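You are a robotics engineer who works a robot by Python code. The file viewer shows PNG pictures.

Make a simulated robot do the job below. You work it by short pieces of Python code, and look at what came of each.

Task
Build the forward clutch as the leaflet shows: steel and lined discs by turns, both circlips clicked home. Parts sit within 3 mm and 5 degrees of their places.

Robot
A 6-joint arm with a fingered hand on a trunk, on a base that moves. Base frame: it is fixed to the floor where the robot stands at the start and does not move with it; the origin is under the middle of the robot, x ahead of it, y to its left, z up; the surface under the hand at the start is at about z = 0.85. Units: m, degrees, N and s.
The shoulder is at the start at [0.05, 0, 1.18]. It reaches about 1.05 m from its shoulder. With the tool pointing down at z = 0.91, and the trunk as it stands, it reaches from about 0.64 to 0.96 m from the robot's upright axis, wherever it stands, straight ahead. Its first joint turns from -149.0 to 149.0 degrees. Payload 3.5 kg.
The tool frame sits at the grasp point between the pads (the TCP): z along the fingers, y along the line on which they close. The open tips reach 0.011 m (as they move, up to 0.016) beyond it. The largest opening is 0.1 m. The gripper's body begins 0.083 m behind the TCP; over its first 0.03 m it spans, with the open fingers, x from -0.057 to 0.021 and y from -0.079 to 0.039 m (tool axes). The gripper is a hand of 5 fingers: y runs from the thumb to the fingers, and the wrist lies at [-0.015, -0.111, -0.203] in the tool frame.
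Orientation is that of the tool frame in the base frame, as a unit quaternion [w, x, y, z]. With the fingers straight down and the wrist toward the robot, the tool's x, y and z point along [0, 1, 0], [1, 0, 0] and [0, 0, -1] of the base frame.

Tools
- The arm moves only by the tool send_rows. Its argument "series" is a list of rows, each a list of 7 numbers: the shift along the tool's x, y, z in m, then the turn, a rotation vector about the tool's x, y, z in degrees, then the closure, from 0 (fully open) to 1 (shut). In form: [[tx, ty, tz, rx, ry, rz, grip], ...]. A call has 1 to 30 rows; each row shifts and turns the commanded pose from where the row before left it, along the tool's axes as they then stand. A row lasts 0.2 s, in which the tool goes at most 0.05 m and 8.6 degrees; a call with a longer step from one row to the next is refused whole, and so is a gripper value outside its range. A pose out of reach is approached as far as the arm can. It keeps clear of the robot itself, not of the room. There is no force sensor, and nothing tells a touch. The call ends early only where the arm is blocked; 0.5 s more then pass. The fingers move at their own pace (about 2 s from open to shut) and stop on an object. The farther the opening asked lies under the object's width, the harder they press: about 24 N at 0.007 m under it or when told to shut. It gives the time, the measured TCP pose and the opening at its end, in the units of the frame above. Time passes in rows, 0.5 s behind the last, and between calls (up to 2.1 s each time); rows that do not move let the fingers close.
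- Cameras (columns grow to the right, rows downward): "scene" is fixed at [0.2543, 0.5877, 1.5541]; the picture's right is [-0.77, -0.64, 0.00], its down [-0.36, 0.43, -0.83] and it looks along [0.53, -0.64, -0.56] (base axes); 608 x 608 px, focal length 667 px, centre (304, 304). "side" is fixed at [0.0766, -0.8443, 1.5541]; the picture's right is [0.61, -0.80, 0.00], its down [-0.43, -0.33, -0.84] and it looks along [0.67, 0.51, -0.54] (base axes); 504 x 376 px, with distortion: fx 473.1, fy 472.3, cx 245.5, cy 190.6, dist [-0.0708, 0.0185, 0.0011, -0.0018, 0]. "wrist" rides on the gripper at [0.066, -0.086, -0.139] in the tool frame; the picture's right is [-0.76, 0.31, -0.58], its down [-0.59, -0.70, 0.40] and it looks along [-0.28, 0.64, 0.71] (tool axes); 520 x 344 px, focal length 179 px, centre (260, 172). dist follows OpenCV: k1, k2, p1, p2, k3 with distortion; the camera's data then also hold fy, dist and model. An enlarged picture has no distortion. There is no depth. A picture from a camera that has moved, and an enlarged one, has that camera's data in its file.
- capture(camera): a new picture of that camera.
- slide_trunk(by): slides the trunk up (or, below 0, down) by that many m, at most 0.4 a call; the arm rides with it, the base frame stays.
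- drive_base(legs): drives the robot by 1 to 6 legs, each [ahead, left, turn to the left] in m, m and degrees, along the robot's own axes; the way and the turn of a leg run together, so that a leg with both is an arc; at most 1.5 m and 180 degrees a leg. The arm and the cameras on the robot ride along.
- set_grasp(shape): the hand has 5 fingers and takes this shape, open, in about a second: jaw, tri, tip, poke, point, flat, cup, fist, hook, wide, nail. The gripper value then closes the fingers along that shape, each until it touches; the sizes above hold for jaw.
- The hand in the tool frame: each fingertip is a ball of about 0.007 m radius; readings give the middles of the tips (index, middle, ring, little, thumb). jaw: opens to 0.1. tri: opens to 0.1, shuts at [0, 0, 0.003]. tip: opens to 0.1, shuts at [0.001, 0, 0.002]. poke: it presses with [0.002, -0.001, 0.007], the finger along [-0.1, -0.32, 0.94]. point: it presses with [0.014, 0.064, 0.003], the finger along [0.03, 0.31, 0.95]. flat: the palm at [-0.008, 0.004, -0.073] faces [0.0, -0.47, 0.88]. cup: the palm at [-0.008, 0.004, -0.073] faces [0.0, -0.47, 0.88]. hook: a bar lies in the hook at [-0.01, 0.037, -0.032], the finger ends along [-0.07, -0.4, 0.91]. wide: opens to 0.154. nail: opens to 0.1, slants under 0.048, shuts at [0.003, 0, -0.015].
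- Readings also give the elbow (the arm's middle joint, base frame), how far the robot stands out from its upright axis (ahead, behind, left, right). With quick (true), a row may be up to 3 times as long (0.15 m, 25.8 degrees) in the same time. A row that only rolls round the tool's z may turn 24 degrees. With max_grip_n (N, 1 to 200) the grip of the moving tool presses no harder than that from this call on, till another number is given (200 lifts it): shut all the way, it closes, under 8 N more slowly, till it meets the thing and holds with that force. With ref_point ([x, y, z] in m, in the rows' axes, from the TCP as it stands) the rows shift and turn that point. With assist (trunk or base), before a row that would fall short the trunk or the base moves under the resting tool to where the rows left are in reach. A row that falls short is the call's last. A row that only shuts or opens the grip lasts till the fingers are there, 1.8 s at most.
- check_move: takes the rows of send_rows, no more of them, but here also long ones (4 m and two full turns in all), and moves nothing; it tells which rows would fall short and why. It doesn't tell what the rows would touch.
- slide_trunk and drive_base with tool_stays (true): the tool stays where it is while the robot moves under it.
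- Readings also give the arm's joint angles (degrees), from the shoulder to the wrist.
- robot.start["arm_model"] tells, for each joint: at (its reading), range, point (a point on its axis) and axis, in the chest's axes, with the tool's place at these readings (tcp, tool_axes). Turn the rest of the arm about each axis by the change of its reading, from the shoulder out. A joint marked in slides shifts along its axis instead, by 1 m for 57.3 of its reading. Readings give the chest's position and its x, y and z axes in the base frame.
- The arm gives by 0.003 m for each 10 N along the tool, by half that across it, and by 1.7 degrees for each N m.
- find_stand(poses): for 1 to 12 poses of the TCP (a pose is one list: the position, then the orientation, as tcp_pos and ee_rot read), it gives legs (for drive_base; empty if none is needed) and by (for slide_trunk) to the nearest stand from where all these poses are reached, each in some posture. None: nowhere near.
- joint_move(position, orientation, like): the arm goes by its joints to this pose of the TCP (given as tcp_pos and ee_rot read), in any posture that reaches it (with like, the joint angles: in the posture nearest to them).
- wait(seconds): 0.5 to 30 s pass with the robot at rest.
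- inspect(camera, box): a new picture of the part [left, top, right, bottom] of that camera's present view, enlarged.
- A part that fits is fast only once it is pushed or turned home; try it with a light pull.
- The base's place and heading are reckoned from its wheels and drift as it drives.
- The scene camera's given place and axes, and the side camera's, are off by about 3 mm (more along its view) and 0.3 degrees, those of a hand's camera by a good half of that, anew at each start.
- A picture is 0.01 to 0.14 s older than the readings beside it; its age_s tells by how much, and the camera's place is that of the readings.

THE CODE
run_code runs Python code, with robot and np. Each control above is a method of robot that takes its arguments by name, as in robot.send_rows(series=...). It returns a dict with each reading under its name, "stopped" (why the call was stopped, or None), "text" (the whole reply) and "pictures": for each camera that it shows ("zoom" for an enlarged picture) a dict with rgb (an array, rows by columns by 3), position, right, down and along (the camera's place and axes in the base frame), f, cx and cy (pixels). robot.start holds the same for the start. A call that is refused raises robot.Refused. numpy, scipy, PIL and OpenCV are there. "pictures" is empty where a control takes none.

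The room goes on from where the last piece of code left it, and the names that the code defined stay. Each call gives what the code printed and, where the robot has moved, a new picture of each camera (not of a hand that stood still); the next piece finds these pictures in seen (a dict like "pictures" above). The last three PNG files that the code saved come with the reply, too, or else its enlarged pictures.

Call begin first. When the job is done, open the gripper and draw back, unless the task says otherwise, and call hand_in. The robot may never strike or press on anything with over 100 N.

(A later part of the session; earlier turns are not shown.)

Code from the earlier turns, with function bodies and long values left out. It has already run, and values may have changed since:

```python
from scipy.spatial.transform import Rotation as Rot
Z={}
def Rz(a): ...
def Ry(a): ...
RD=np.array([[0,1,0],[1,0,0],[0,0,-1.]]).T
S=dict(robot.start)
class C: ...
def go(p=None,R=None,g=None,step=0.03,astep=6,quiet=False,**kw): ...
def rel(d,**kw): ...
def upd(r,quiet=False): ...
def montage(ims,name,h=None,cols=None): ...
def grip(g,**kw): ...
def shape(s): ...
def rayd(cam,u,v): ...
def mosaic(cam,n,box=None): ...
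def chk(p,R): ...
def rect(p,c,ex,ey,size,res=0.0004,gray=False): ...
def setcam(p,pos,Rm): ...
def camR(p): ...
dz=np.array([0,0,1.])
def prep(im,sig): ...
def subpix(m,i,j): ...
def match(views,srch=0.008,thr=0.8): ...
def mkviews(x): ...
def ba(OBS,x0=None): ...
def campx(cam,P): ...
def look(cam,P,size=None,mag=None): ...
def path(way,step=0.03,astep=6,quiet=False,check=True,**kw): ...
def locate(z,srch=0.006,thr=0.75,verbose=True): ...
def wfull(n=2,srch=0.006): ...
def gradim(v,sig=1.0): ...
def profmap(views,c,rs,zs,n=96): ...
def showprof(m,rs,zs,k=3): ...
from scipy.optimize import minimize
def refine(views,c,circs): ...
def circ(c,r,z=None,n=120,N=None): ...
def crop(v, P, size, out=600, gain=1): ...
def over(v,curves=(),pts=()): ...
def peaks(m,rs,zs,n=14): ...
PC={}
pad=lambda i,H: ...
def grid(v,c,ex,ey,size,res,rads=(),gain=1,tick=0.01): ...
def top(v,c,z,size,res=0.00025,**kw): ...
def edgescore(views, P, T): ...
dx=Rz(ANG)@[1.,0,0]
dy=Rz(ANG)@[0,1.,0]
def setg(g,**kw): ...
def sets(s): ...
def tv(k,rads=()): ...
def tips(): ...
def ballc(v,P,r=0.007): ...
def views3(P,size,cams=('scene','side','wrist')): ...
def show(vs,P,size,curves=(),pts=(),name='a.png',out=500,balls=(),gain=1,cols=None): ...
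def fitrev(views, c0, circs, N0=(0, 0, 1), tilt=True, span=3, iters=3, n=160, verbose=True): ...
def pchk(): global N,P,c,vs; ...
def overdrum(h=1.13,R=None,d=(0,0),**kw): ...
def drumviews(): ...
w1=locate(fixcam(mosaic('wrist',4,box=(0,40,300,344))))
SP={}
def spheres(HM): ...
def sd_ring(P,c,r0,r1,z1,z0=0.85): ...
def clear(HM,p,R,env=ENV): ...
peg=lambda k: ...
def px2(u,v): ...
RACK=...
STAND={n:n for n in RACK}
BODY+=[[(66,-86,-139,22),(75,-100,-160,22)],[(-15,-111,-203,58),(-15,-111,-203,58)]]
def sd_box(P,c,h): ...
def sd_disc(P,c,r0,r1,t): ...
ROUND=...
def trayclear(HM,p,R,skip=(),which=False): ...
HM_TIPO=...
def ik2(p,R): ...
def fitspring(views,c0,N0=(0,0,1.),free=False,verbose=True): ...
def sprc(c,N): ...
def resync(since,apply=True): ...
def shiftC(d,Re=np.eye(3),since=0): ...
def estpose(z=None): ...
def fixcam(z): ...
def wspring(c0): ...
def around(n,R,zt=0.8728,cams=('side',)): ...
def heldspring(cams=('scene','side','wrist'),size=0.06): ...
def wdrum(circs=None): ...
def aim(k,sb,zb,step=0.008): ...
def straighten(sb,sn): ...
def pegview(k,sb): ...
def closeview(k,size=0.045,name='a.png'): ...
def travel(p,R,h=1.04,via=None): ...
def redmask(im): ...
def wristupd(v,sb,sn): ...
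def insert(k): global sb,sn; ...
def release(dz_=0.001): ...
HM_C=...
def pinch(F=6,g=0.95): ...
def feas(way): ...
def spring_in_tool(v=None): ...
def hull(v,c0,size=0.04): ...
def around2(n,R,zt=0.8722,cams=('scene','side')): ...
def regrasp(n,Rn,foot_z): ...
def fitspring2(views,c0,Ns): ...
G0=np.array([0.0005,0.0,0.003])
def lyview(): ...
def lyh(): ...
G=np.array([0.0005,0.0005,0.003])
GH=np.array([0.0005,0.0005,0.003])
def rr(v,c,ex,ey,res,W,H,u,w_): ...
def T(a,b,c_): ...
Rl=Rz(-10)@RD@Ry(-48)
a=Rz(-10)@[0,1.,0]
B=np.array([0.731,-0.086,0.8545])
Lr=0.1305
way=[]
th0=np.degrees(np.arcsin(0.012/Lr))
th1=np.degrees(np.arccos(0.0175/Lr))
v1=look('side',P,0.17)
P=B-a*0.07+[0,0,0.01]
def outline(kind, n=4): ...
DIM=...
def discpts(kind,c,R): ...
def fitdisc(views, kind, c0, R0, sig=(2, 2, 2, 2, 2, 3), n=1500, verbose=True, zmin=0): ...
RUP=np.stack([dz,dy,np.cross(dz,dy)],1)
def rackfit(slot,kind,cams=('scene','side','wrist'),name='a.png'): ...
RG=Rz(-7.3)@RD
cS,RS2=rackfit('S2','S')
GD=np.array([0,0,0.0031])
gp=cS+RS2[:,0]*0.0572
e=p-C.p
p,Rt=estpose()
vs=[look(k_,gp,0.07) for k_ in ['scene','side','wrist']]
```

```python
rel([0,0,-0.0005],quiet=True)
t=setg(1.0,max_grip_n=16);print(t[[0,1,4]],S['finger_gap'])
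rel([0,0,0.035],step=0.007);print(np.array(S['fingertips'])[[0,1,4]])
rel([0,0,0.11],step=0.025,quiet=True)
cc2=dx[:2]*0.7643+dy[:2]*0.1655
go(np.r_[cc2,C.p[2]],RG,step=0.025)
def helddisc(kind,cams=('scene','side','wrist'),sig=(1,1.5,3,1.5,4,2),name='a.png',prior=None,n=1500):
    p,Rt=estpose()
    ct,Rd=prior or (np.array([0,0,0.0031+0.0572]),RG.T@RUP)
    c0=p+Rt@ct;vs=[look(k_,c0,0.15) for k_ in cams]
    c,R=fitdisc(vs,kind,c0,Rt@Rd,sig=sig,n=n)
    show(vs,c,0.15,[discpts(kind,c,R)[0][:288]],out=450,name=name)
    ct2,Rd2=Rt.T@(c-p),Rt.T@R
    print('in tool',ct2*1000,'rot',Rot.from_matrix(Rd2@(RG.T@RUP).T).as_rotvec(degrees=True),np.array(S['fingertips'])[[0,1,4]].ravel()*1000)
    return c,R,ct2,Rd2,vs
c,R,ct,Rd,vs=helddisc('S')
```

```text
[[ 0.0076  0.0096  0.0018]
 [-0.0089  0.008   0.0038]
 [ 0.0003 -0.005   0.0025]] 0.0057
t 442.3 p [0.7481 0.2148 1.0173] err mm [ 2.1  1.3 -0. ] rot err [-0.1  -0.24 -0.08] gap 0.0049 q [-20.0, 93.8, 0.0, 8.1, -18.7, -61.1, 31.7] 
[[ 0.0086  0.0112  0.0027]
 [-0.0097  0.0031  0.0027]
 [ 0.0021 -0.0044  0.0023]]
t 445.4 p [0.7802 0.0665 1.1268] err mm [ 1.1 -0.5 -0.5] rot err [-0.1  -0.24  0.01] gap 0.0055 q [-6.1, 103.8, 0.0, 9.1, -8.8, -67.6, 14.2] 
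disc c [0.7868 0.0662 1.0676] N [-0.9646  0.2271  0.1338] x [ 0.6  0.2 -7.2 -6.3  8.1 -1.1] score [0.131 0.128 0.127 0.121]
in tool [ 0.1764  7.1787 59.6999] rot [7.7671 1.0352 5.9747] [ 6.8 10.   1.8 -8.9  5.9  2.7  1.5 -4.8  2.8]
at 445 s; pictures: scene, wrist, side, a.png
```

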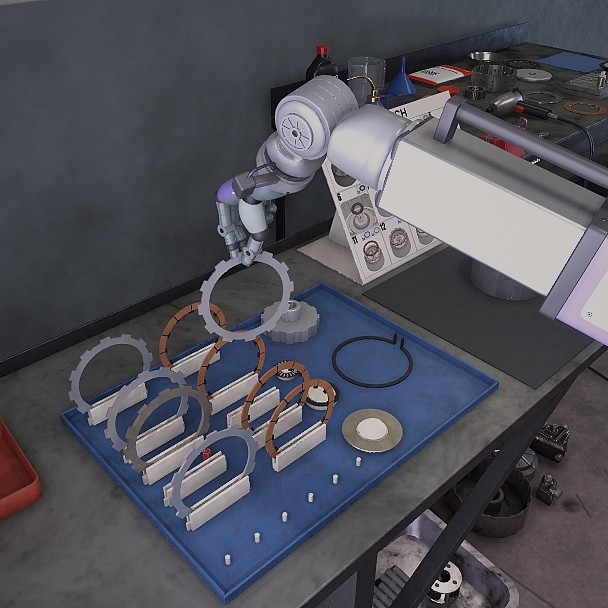

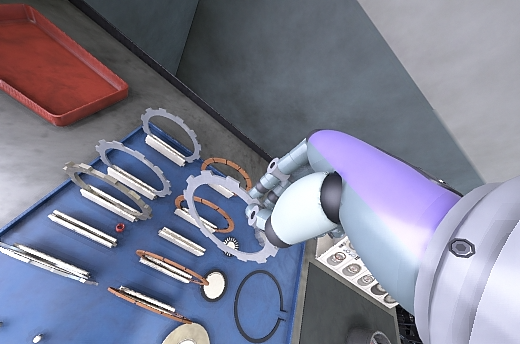

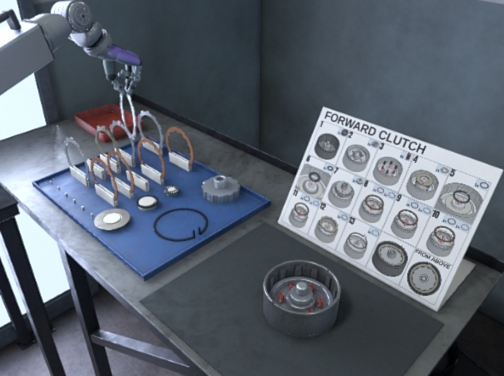

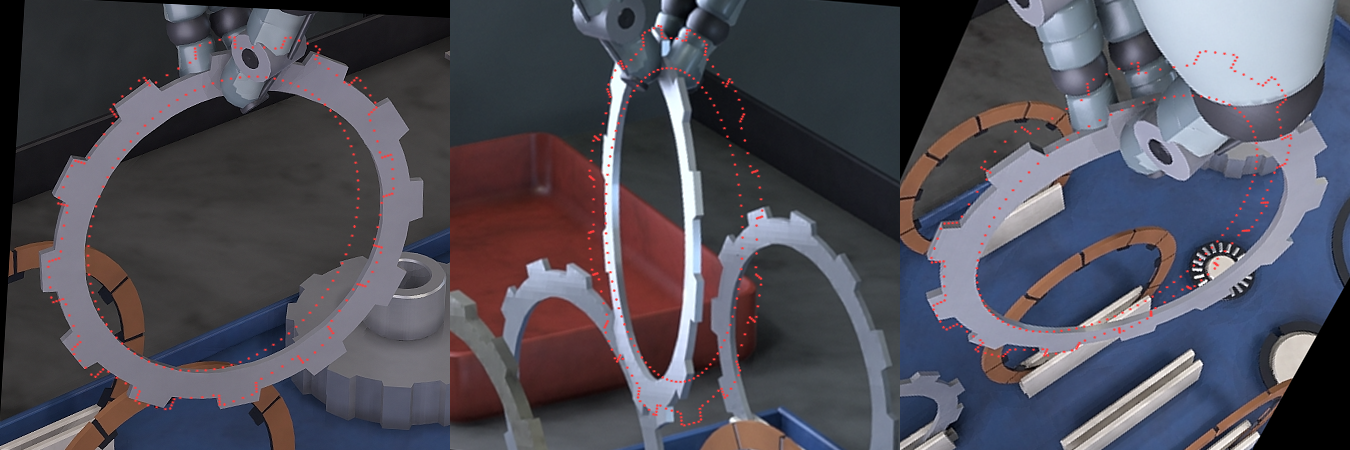

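```python
def T3(): return np.round(np.array(S['fingertips'])[[0,1,4]].ravel()*1000,1)
for i in range(2): setg(1.0);print(S['t'],T3())
for i in range(4): setg(1.0,max_grip_n=200);print(S['t'],T3(),S['finger_gap'])
def twist():
    t=np.array(S['fingertips']);return np.degrees(np.arctan2(t[0,1]-t[1,1],t[0,0]-t[1,0]))
c,R,ct,Rd,vs=helddisc('S',sig=(1,2,4,6,4,2),prior=(np.array([0,0.002,0.0603]),Rz(twist())@RG.T@RUP),n=3000)
```

```text
445.7 [ 6.8 10.   1.8 -8.9  5.9  2.7  1.5 -4.8  2.8]
446.2 [ 6.8 10.   1.8 -8.9  5.9  2.7  1.5 -4.8  2.8]
446.7 [ 7.7  9.5  2.1 -9.5  5.   4.   0.5 -4.2  1.5] 0.0039
447.0 [ 8.5  8.5  2.2 -6.3  4.8  4.2  0.5 -4.2  1.5] 0.0039
447.3 [ 8.5  8.5  2.2 -6.3  4.8  4.2  0.5 -4.2  1.5] 0.0037
447.6 [ 8.5  8.5  2.2 -6.3  4.8  4.2  0.5 -4.2  1.5] 0.0037
disc c [0.7789 0.0708 1.0692] N [-0.9625  0.2682  0.0416] x [ 2.3  2.5  4.2  6.1  2.8 -1.8] score [0.195 0.195 0.195 0.195]
in tool [ 3.4153 -1.5138 58.0352] rot [2.4189 2.0682 8.203 ] [ 8.5  8.5  2.2 -6.3  4.8  4.2  0.5 -4.2  1.5]
at 448 s; pictures: scene, wrist, side, a.png
```

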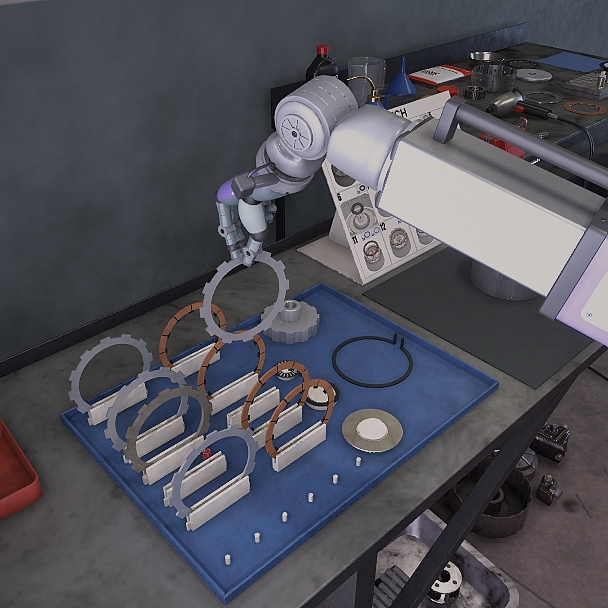

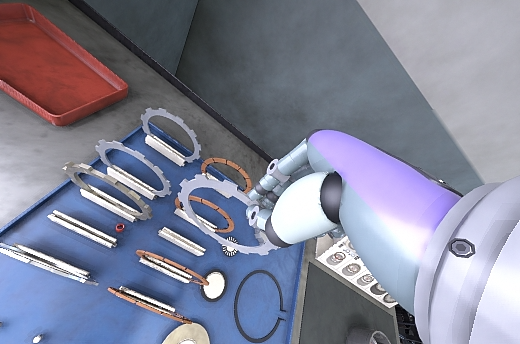

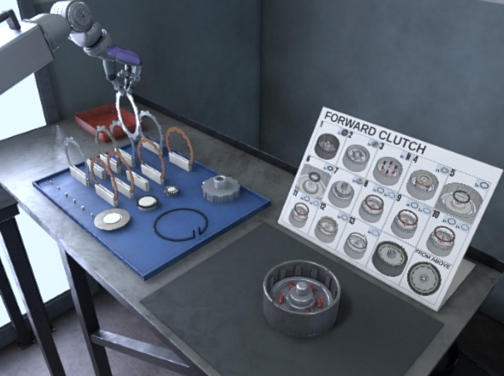

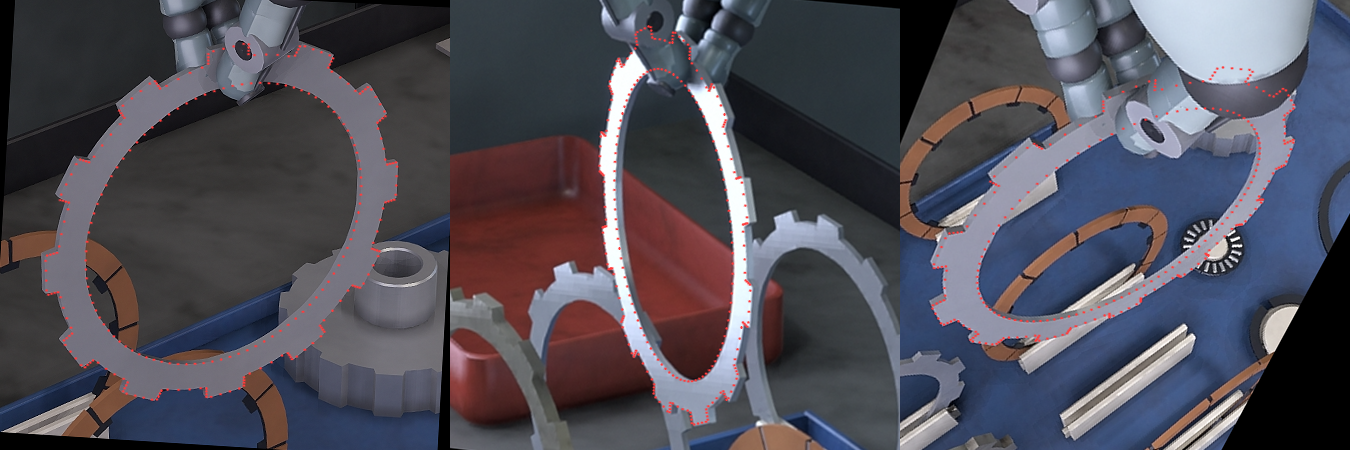

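```python
def fitdims(views,kind,c0,R0):
    D0=dict(DIM[kind]);ks=list(D0)
    def f(x):
        DIM[kind]={k_:D0[k_]+x[6+i]*1e-3 for i,k_ in enumerate(ks)}
        return -edgescore(views,*discpts(kind,c0+R0@x[:3]*1e-3,R0@Rot.from_rotvec(x[3:6]/60).as_matrix()))
    x=np.zeros(11)
    for it in range(3): x=minimize(f,x,method='Nelder-Mead',options=dict(initial_simplex=x+np.vstack([np.zeros(11),np.eye(11)*.4]),xatol=.02,fatol=2e-5,maxfev=1500)).x
    print(-f(x),{k_:round(v_*1000,2) for k_,v_ in DIM[kind].items()},np.round(x[:6],2))
fitdims(vs,'S',c,R)
for i in range(2):
    upd(robot.wait(seconds=1.5),True)
    c,R,ct,Rd,vs=helddisc('S',sig=(1,1,1.5,2,1.5,1),prior=(ct,Rd),n=600)
montage([np.zeros((8,8,3),np.uint8)],'a.png')
```

```text
0.23434498669214285 {'ri': np.float64(51.28), 'ro': np.float64(63.04), 'rt': np.float64(67.26), 'w': np.float64(15.31), 't': np.float64(-0.0)} [ 0.52  0.3   0.89 -0.12  0.06 -0.08]
disc c [0.7783 0.0714 1.0698] N [-0.9598  0.2776  0.041 ] x [ 0.5  0.4  0.8 -0.6 -0.1 -0. ] score [0.234 0.234 0.234 0.234]
in tool [ 3.8971 -2.2216 57.4931] rot [2.3751 2.0855 8.763 ] [ 8.5  8.5  2.2 -6.3  4.8  4.2  0.5 -4.2  1.5]
disc c [0.7785 0.0705 1.0696] N [-0.9491  0.3122  0.0421] x [-0.1 -0.8 -0.4 -2.2  0.   0.5] score [0.234 0.234 0.234 0.234]
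in tool [ 3.0405 -1.9274 57.6763] rot [ 2.4593  1.5832 10.828 ] [ 8.5  8.5  2.2 -9.   5.6  2.5  0.8 -5.3  1.7]
at 451 s; pictures: scene, wrist, side, a.png
```

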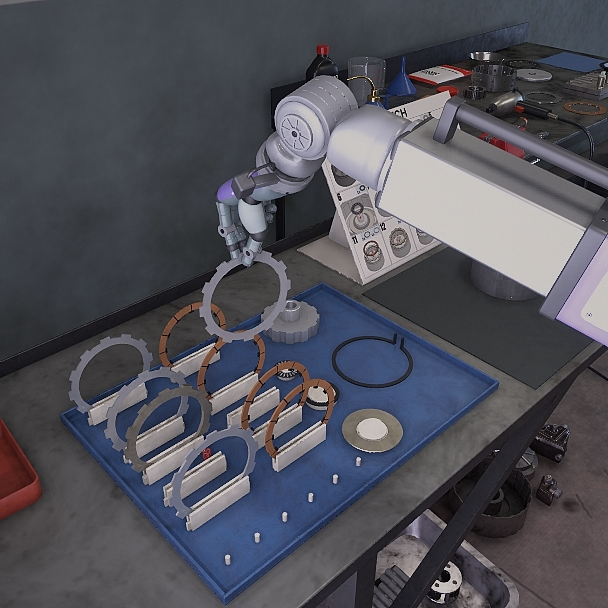

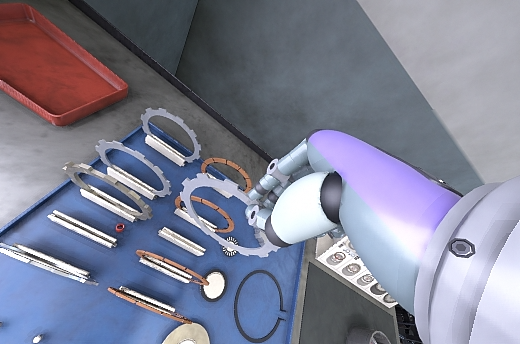

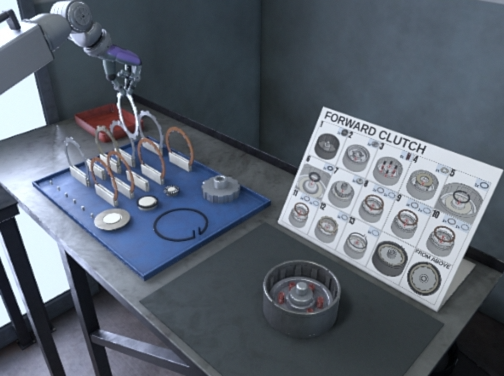

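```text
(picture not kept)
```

```python
DIM['S']=dict(ri=.0523,ro=.0623,rt=.0665,w=.0148,t=.0026)
def outline2(kind):
    P,T=outline(kind);M=np.stack([T[:,1],-T[:,0],0*T[:,0]],1)
    sg=np.tile(np.r_[[-1]*8,[1]*4,[1]*4,[-1]*4,[1]*4] if kind!='L' else np.r_[[1]*8,[-1]*4,[-1]*4,[-1]*4,[1]*4],12)
    M=M*sg[:,None]
    if kind=='L':
        idx=np.tile(np.arange(24),12);M[idx>=16]*=-1
    return P,T,M
def silpts(v,PTM,t,c,R):
    P,T,M=PTM;vv=(c-v['position'])@R+P
    far=np.sign(vv[:,2]);s_=np.where((M*vv).sum(1)<0,far,-far)
    Q=P.copy();Q[:,2]=s_*t/2
    return c+Q@R.T,T@R.T
def silscore(views,PTM,t,c,R): return np.mean([edgescore([v],*silpts(v,PTM,t,c,R)) for v in views])
def fitdims(views,kind,c0,R0):
    D0=dict(DIM[kind]);ks=list(D0)
    def f(x):
        DIM[kind]={k_:D0[k_]+x[6+i]*1e-3 for i,k_ in enumerate(ks)}
        return -silscore(views,outline2(kind),DIM[kind]['t'],c0+R0@x[:3]*1e-3,R0@Rot.from_rotvec(x[3:6]/60).as_matrix())
    x=np.zeros(11)
    for it in range(3): x=minimize(f,x,method='Nelder-Mead',options=dict(initial_simplex=x+np.vstack([np.zeros(11),np.eye(11)*.4]),xatol=.02,fatol=2e-5,maxfev=1500)).x
    print(-f(x),{k_:float(round(v_*1000,2)) for k_,v_ in DIM[kind].items()},np.round(x[:6],2))
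def fitdisc(views,kind,c0,R0,sig=(2,2,2,2,2,3),n=1500,verbose=True,zmin=0):
    PTM=outline2(kind);t=DIM[kind]['t'];sig=np.array(sig,float)
    keep=np.repeat(((c0+PTM[0]@R0.T)[:,2].reshape(-1,4).mean(1)>zmin),4);PTM=[a_[keep] for a_ in PTM]
    def mk(x): return c0+R0@x[:3]*1e-3,R0@Rot.from_rotvec(x[3:]/60).as_matrix()
    def f(x,vs): return -silscore(vs,PTM,t,*mk(x))+2e-4*np.sum((x/sig)**2)
    blur=[]
    for v in views:
        b={k_:v[k_] for k_ in v if k_ not in('gx','gy')};gradim(b,v['f']*0.001/np.linalg.norm(c0-v['position']));b['gx']*=2;b['gy']*=2;blur.append(b)
    Xs=np.random.default_rng(1).normal(size=(n,6))*sig;Xs[0]=0;sc=np.array([f(x,blur) for x in Xs]);best=[]
    for i in np.argsort(sc)[:10]:
        x=minimize(f,Xs[i],args=(blur,),method='Nelder-Mead',options=dict(initial_simplex=Xs[i]+np.vstack([np.zeros(6),np.diag(np.minimum(sig,1.2))]),xatol=.1,fatol=3e-4)).x
        s=minimize(f,x,args=(views,),method='Nelder-Mead',options=dict(initial_simplex=x+np.vstack([np.zeros(6),np.diag(np.minimum(sig,.6))]),xatol=.04,fatol=1e-4));best.append((s.fun,s.x))
    best.sort(key=lambda b:b[0]);c,R=mk(best[0][1])
    if verbose: print('disc c',c,'N',R[:,2],'x',np.round(best[0][1],1),'score',np.round([-b[0] for b in best[:4]],3))
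    return c,R
fitdims(vs[:2],'S',c,R)
sl=np.r_[cc2,0.882]
sv=[look(k_,sl,0.12) for k_ in ['scene','side','wrist']]
montage([grid(v,sl,-dy,-dx,(0.13,0.04),0.00012,tick=0.005) for v in sv],'a.png',cols=1)
```

```text
0.2750603675654191 {'ri': 52.23, 'ro': 62.85, 'rt': 66.98, 'w': 14.89, 't': 2.21} [-0.21 -0.31 -0.81  0.3  -0.13  0.03]
at 451 s; pictures: a.png
```

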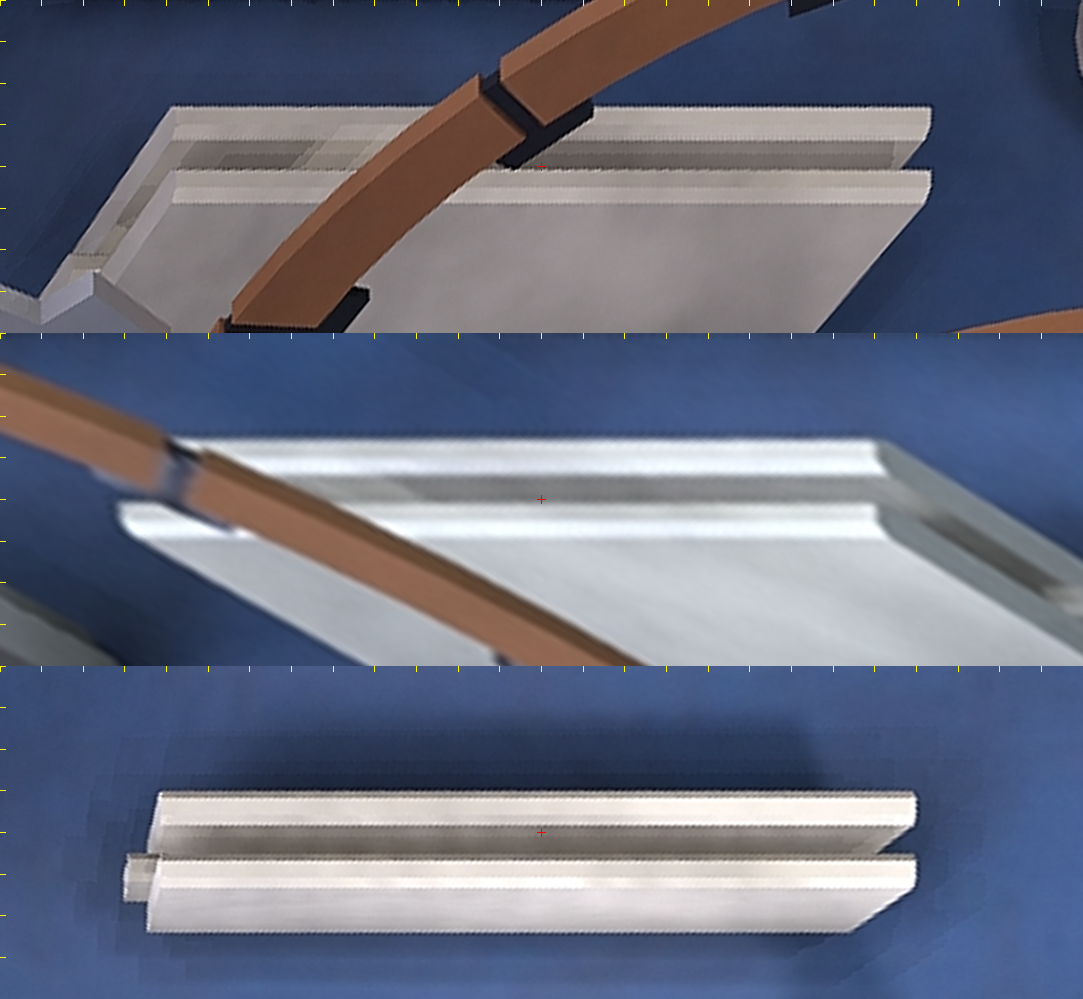

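```python
DIM['S']=dict(ri=.05225,ro=.0628,rt=.067,w=.0149,t=.0024)
DIM['P']=dict(ri=.05225,ro=.0628,rt=.067,w=.0149,t=.005)
for i,n_ in enumerate(['1','2','3','4','5']): pass
for n_,k_,y_ in [('S1',0,.3061),('S2',1,.3061),('PP',2,.3061),('S3',3,.3061),('S4',5,.3061),('L1',0,.1661),('L2',1,.1661),('CC',2,.1661),('L3',3,.1661),('L4',5,.1661)]:
    RACK[n_]=(dx*(0.6630+0.05*k_)+dy*y_)[:2]
def movedisc(c,R,cT,RT_,**kw):
    # rigidly move the hand so that the held disc goes from (c,R) to (cT,RT_)
    p,Rt=estpose();A=RT_@R.T
    return go(C.p+(cT+A@(p-c)-p),A@C.R,**kw)
c,R,ct,Rd,vs=helddisc('S',sig=(1,1,1.5,2,1.5,1),prior=(ct,Rd),n=400)
movedisc(c,R,np.r_[RACK['CC'],1.06],RUP,quiet=True)
rel([0,0,-0.104],step=0.02)
c,R,ct,Rd,vs=helddisc('S',sig=(1,1,1.5,3,1.5,1),prior=(ct,Rd),n=800)
def slotinfo(c,R,slot):
    b=c-R[:,0]*0.067;print('bottom vs slot mm',(b[:2]-RACK[slot])@dx[:2]*1000,(b[:2]-RACK[slot])@dy[:2]*1000,'z',b[2],'rot',Rot.from_matrix(R@RUP.T).as_rotvec(degrees=True))
slotinfo(c,R,'CC')
```

```text
disc c [0.7789 0.07   1.0694] N [-0.9508  0.3074  0.0375] x [-0.2 -0.3 -0.6  0.3 -0.3  0.1] score [0.256 0.256 0.256 0.256]
in tool [ 2.6631 -1.4119 57.8945] rot [ 2.1995  1.5106 10.5311] [ 8.5  8.5  2.2 -9.   5.6  2.5  0.8 -5.3  1.7]
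t 453.1 p [0.7782 0.0654 1.0148] err mm [ 1.6 -1.2  0.8] rot err [-0.12 -0.27 -0.34] gap 0.0036 q [-4.6, 93.3, 0.0, 7.5, -2.8, -54.1, 1.8] 
disc c [0.7789 0.0662 0.9557] N [-0.9916  0.129   0.0016] x [-1.  -0.3 -0.3  0.1  0.2 -0.4] score [0.23 0.23 0.23 0.23]
in tool [ 2.3674 -1.1945 58.8985] rot [ 2.3391  1.9005 10.4614] [ 8.5  8.5  2.2 -9.   5.6  2.5 -0.3 -5.6  2.1]
bottom vs slot mm 1.1161368633520414 -0.9927517531024386 z 0.8887489169866942 rot [ 0.3977  0.0397 -0.1139]
at 453 s; pictures: scene, wrist, side, a.png
```

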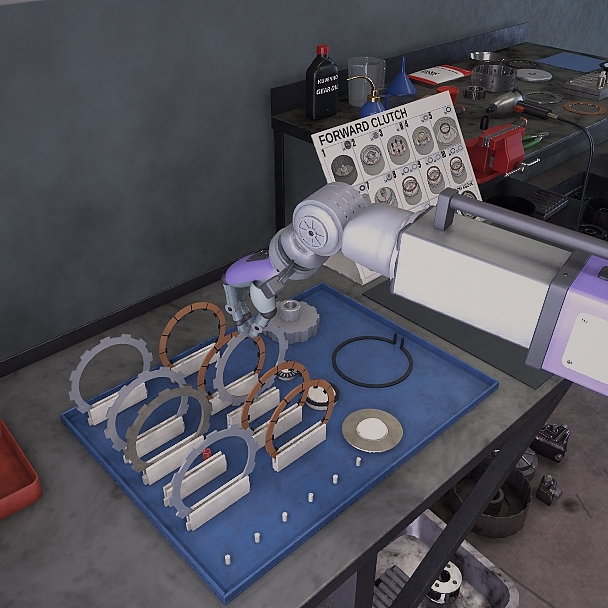

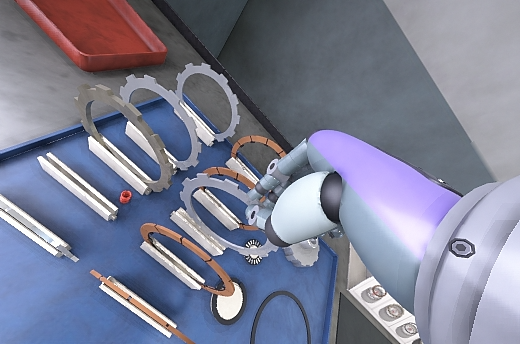

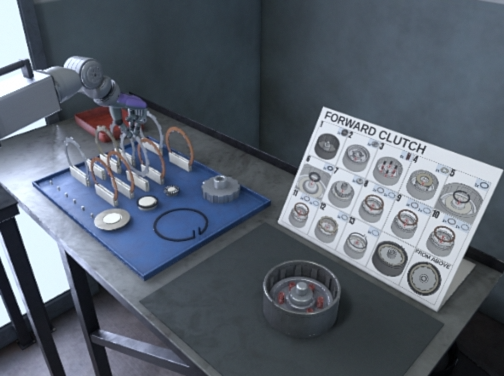

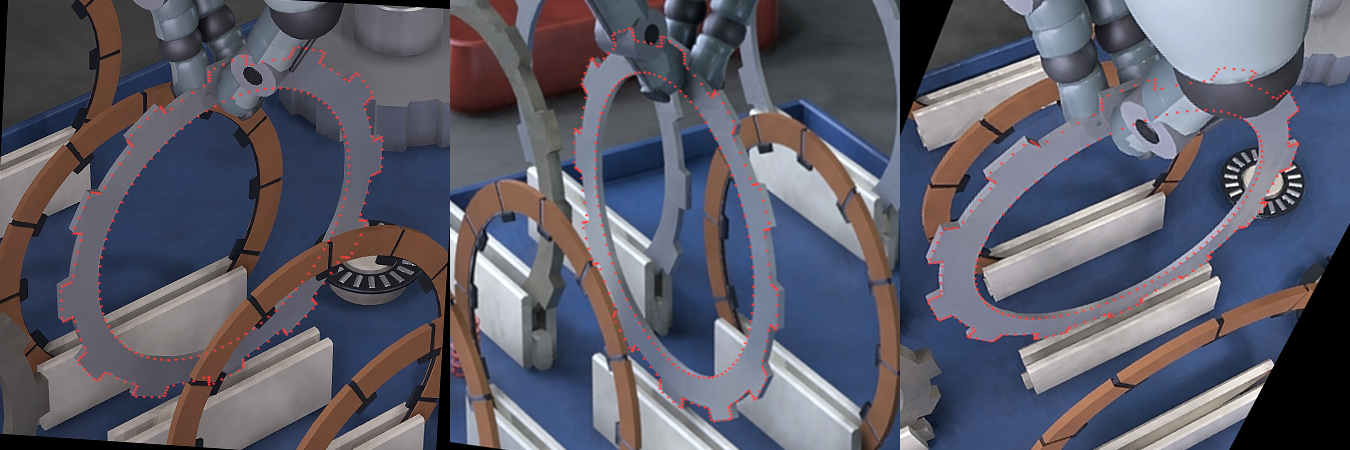

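```python
rel(-dx*0.0010+dy*0.0008-[0,0,0.001],quiet=True)
rel([0,0,-0.011],step=0.003,quiet=True)
c,R,ct2,Rd,vs=helddisc('S',sig=(1,1,1.5,3,1.5,1),prior=(ct,Rd),n=600);slotinfo(c,R,'CC')
if c[2]<0.9455:
    rel([0,0,0.9235-c[2]],step=0.004,quiet=True)
    c,R,ct2,Rd,vs=helddisc('S',sig=(1,1,1.5,3,1.5,1),prior=(ct,Rd),n=600);slotinfo(c,R,'CC')
```

```text
disc c [0.7779 0.0682 0.9436] N [-0.9918  0.1281  0.0006] x [ 0.3  0.4 -0.1 -0.  -0.   0.1] score [0.22 0.22 0.22 0.22]
in tool [ 2.7397 -1.0207 58.6111] rot [ 2.3112  1.8373 10.4724] [ 8.5  8.5  2.2 -9.   5.6  2.5 -0.3 -5.6  2.1]
bottom vs slot mm -0.09473275232096678 0.8063420397896109 z 0.8765745003301244 rot [ 0.3379 -0.0063 -0.0574]
disc c [0.7785 0.0676 0.923 ] N [-0.9924  0.1229  0.0007] x [-0.2 -0.  -0.7  0.3 -0.1  0.2] score [0.183 0.183 0.182 0.182]
in tool [ 2.2224 -0.5013 59.1384] rot [ 2.2574  1.656  10.1428] [ 6.3  8.3  2.1 -9.   5.6  2.5 -0.3 -5.6  2.1]
bottom vs slot mm 0.5288905587990514 0.06696968992604413 z 0.8560165684975759 rot [0.1464 0.0233 0.2429]
at 457 s; pictures: scene, wrist, side, a.png
```

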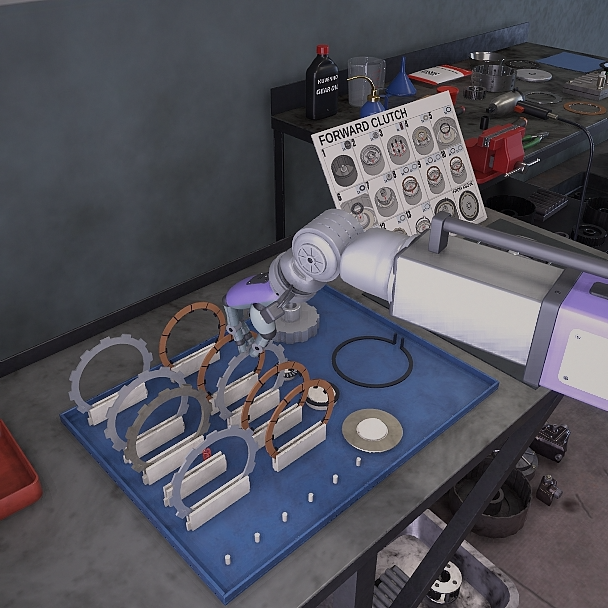

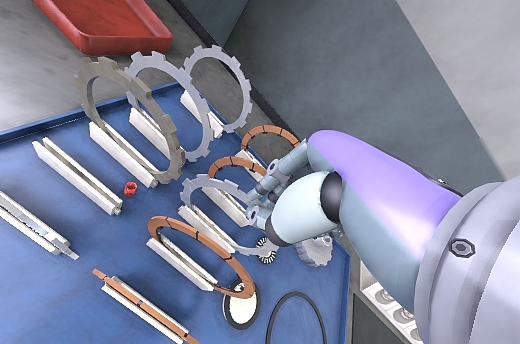

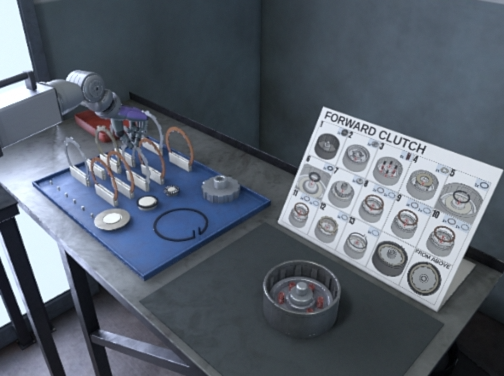

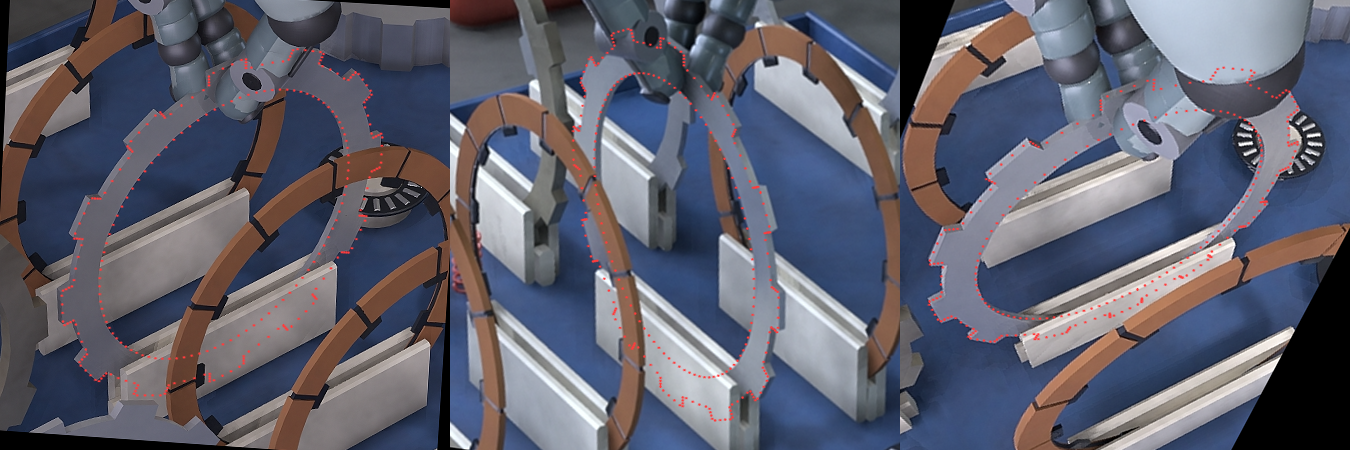

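```python
rel([0,0,-0.0006],quiet=True);setg(0.8);rel([0,0,0.05],step=0.012,quiet=True)
STAND['S2']=None;STAND['CC']='S2'
sets('tip');setg(0.8)
R=Rz(-50)@RD
travel(np.r_[SP[6][:2]+[0.0,-0.01],1.03],R,h=1.03)
c0=np.r_[SP[6][:2],0.866];vs=[look(k_,c0,0.05) for k_ in ['scene','wrist']]+[w1,Z['s_scene']]
c,N=fitspring(vs[:2]+[Z['s_scene']],c0);show(vs[:2],c0,0.05,sprc(c,N),out=300,name='b.png')
SP[6]=np.r_[c[:2],0.8763];print(SP[6]@dx,SP[6]@dy)
cP,RP_=rackfit('PP','P',name='c.png');c1,R1=rackfit('S1','S')
print(cP@dx,cP@dy,(cP+RP_[:,0]*.06)@dx,c1@dx,(c1+R1[:,0]*.06)@dx)
```

```text
spring n 3 top [0.7656 0.1752 0.8775] bot [0.7656 0.1747 0.8572] tilt 1.6 cost 82.7 
0.7371888184351496 0.27082573377851865
disc c [0.7963 0.2069 0.9227] N [-0.9911  0.1325 -0.0096] x [ 1.7  0.3 -0.5 -0.3 -0.6  0.3] score [0.206 0.206 0.206 0.206]
top [0.7958 0.2073 0.9797] phase 0.29326197456273945
disc c [0.6971 0.2197 0.9225] N [-0.9917  0.1288 -0.0036] x [ 1.5  0.4 -0.5 -0.1 -0.2  0.1] score [0.225 0.225 0.225 0.225]
top [0.6969 0.2198 0.9795] phase 0.0707056772787926
0.7635368412228443 0.30641785396123444 0.7629624555404828 0.6634799871070671 0.6632627934202581
at 466 s; pictures: scene, wrist, side, b.png, c.png, a.png
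```

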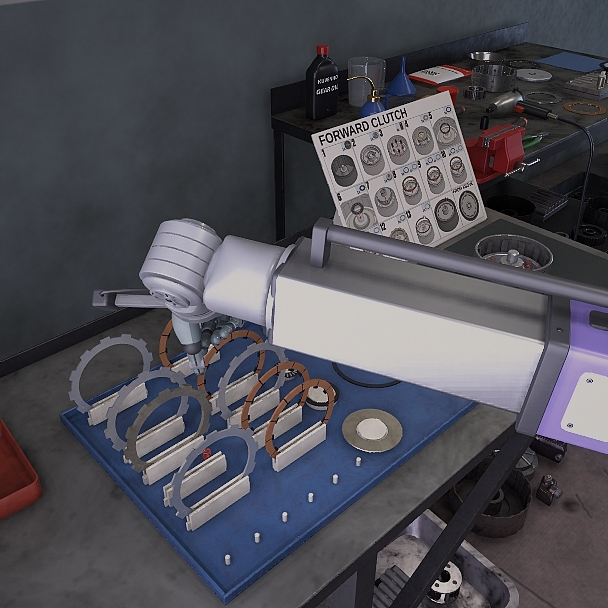

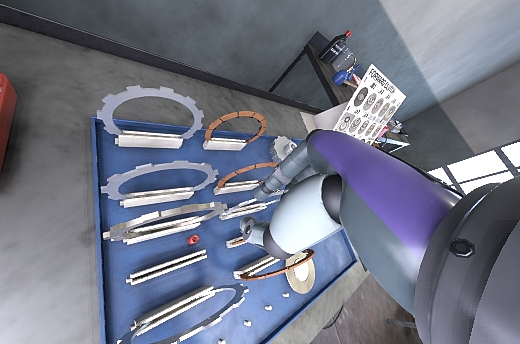

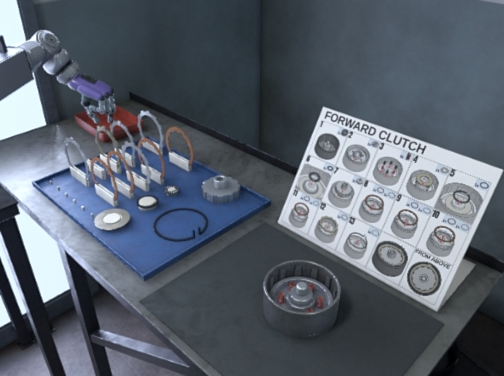

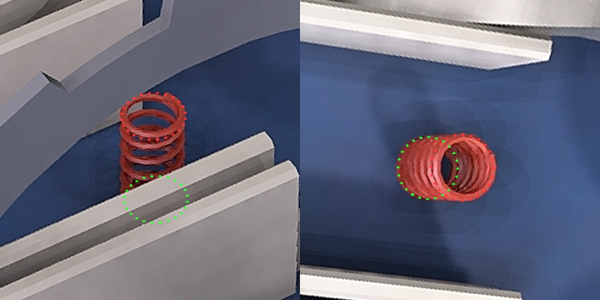

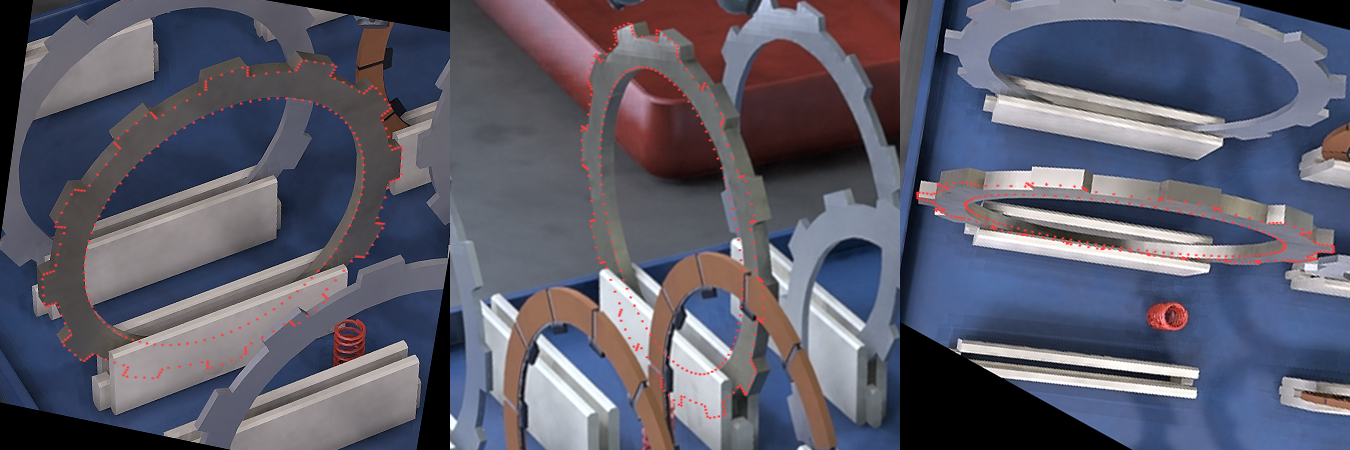

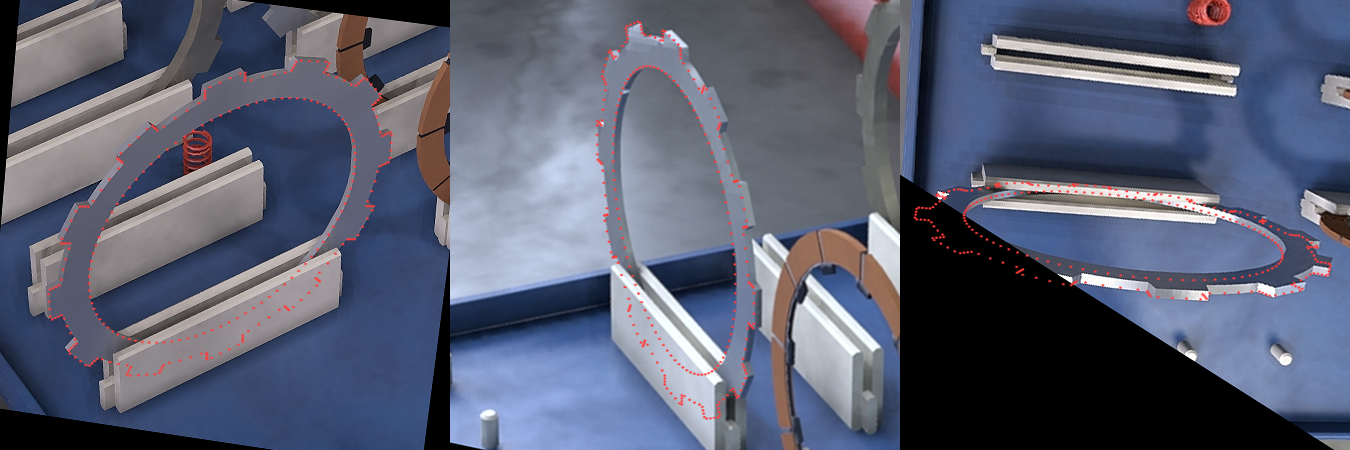

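```python
BODY[-2]=[(68,-91,-146,17),(72,-99,-155,17)];BODY.append([(70,-95,-150,8),(20,-90,-170,8)])
ROUND['bigclip']=[(.059,.067,.858)];PC['bigclip']=np.array([0.719,-0.155])
def trayclear(HM,p,R,skip=(),which=False):
    s=spheres(HM+BODY);P=p+s[:,:3]@R.T;o={}
    for n,c in RACK.items():
        o['rack'+n]=(sd_box(P,np.r_[c,0.8695],[0.007 if n=='PP' else 0.006,0.047,0.0155])-s[:,3]).min()
        k=STAND.get(n)
        if k and k not in skip:
            o[k]=(sd_disc(P,np.r_[c,0.918 if k[0]=='L' else 0.9225],0.0485 if k[0]=='L' else 0.052,0.0625 if k[0]=='L' else 0.067,0.006 if k=='PP' else 0.004)-s[:,3]).min()
    for n,l in ROUND.items():
        if n not in skip: o[n]=min((sd_ring(P,PC[n][:2],*e)-s[:,3]).min() for e in l)
    o['floor']=(P[:,2]-0.854-s[:,3]).min()
    k=min(o,key=o.get)
    return (k,float(round(o[k]*1000,1))) if which else o[k]*1000
res=[]
for yaw in range(-120,-79,3):
    for tl in range(-4,13,1):
        R=Rz(yaw)@RD@Ry(tl);p=np.r_[SP[6][:2],0.8725]-R@G
        res.append((min((trayclear(HM_TIPO,p+[0,0,h],R,which=True) for h in np.arange(0,0.125,0.02)),key=lambda a:a[1]),yaw,tl))
res.sort(key=lambda r:-r[0][1]);print(res[:6])
yaw,tl=res[0][1:];R=Rz(yaw)@RD@Ry(tl)
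go(np.r_[SP[6][:2],1.02]-R@G,R,quiet=True)
go(np.r_[SP[6][:2],0.93]-R@G,R,step=0.012)
P=np.r_[SP[6][:2],0.95]
show([look(k_,P,0.2) for k_ in ['scene','side','wrist']],P,0.18,out=480)
```

```text
[(('S1', 4.3), -96, 3), (('S1', 4.0), -93, 3), (('PP', 3.5), -99, 3), (('PP', 3.3), -93, 2), (('PP', 2.7), -96, 2), (('S1', 2.7), -96, 4)]
t 469.6 p [0.7665 0.174  0.9342] err mm [ 1.5 -1.5  1.2] rot err [-0.18  0.02 -0.08] gap 0.0197 q [-22.3, 86.7, 0.0, 16.1, -34.3, -101.8, 116.9]
at 470 s; pictures: scene, wrist, side, a.png
```

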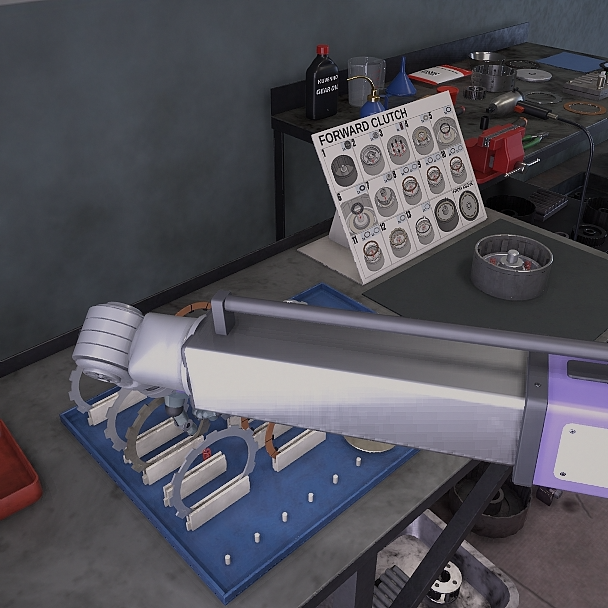

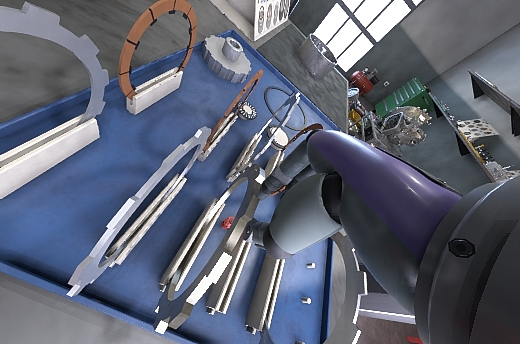

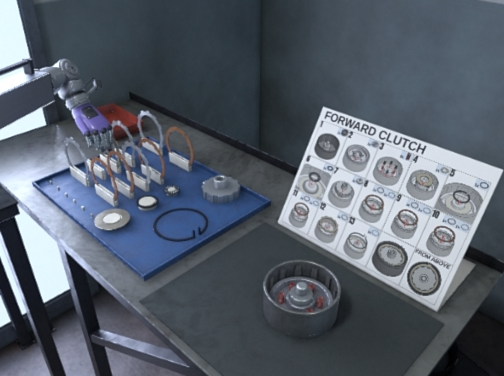

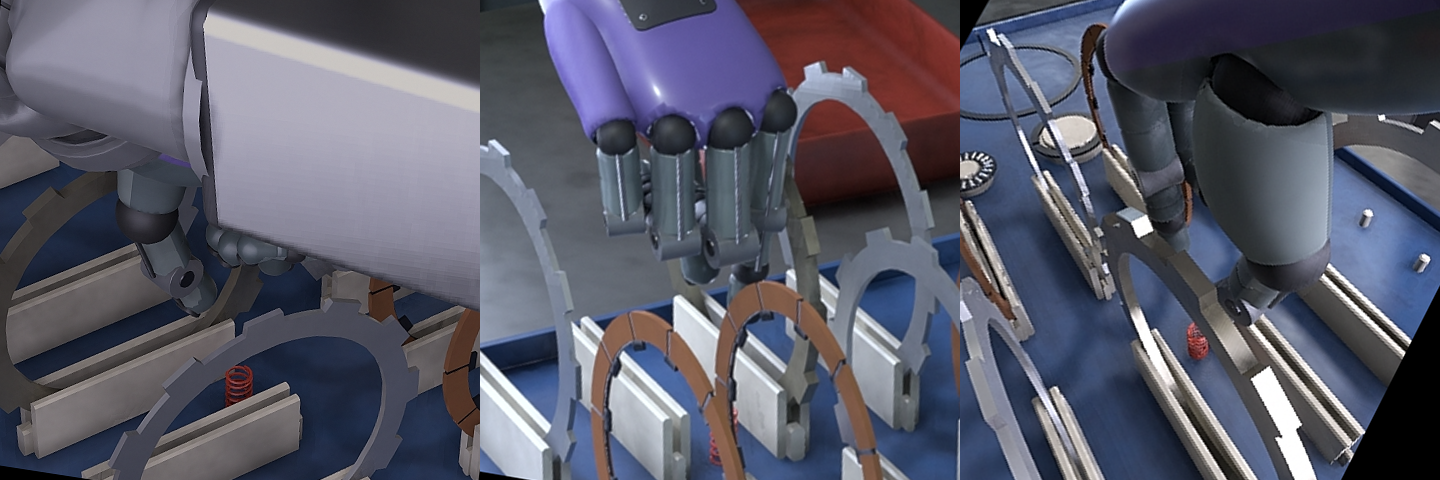

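```python
n=6
go(np.r_[SP[6][:2],0.905]-R@G,R,step=0.006)
go(np.r_[SP[6][:2],0.886]-R@G,R,step=0.005)
print(S['fingertips'])
around2(6,R,zt=0.8725)
```

```text
t 470.9 p [0.7666 0.175  0.9096] err mm [ 1.6 -0.5  1.6] rot err [-0.18  0.02 -0.08] gap 0.0197 q [-22.3, 84.9, 0.0, 16.2, -34.0, -100.3, 117.9] 
t 472.2 p [0.7665 0.1752 0.8905] err mm [ 1.5 -0.3  1.5] rot err [-0.18  0.02 -0.08] gap 0.0197 q [-22.3, 83.5, 0.0, 16.3, -33.9, -99.1, 118.7] 
[[-0.0004, 0.0173, 0.0038], [-0.009, -0.0115, -0.0324], [-0.0235, -0.0171, -0.0413], [-0.0333, -0.0163, -0.0489], [0.0007, -0.0182, 0.0033]]
[ 1.1641 -0.5402  0.681 ]
[0.5747 0.3472 3.6792] [-0.0004, 0.0173, 0.0038] [0.0007, -0.0182, 0.0033]
at 473 s; pictures: scene, wrist, side, a.png
```

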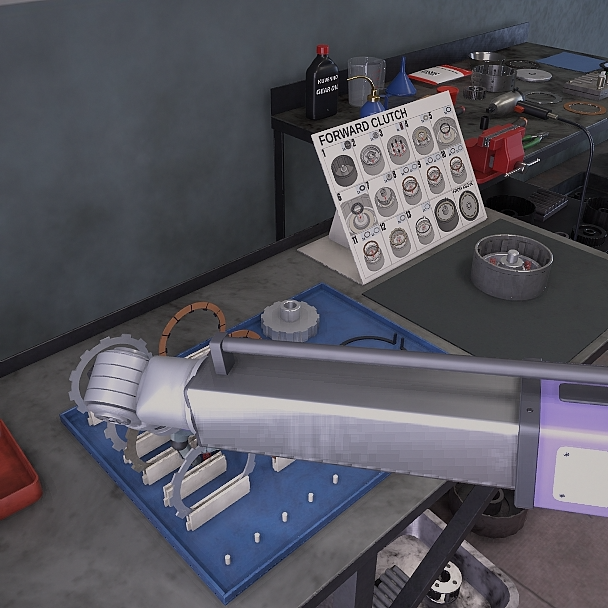

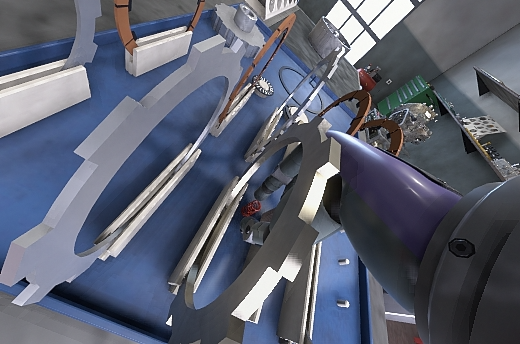

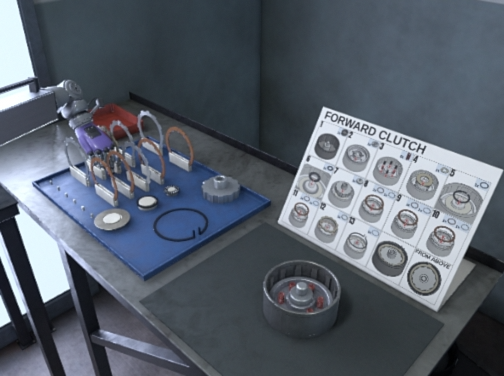

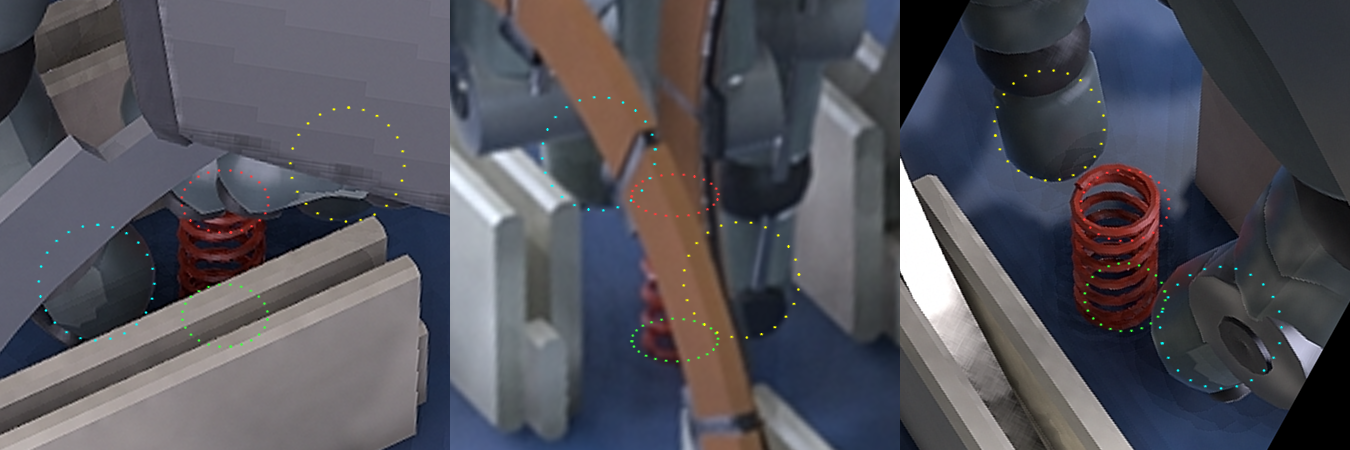

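```python
c0=np.r_[SP[6][:2],0.8661]
v,c,cost=wspring(c0);p,Rt=v['tool'];it=Rt.T@(np.r_[c[:2],0.8725]-p);print(it*1000,cost)
d=Rt@(it-G);rel(np.r_[d[:2]*0.9,-0.0003],quiet=True)
v,c,cost=wspring(c0);p,Rt=v['tool'];it=Rt.T@(np.r_[c[:2],0.8725]-p);print(it*1000,cost)
if abs(it[0]-0.0005)<0.0009:
    pinch(3,0.93)
    rel([0,0,0.03],step=0.006,quiet=True);print(S['fingertips'][0],S['fingertips'][4])
    go([C.p[0],C.p[1],1.04],step=0.015)
    cc=C.p+C.R@GH-[0,0,0.006];show([look(k_,cc,0.05) for k_ in ['side','wrist']],cc,0.05,out=300)
```

```text
[1.146  1.4934 3.7127] 4.495177695620297
[1.4996 0.1221 2.6838] 8.33886154209133
at 474 s; pictures: scene, wrist, side, 1236_zoom.png, 1239_zoom.png
```

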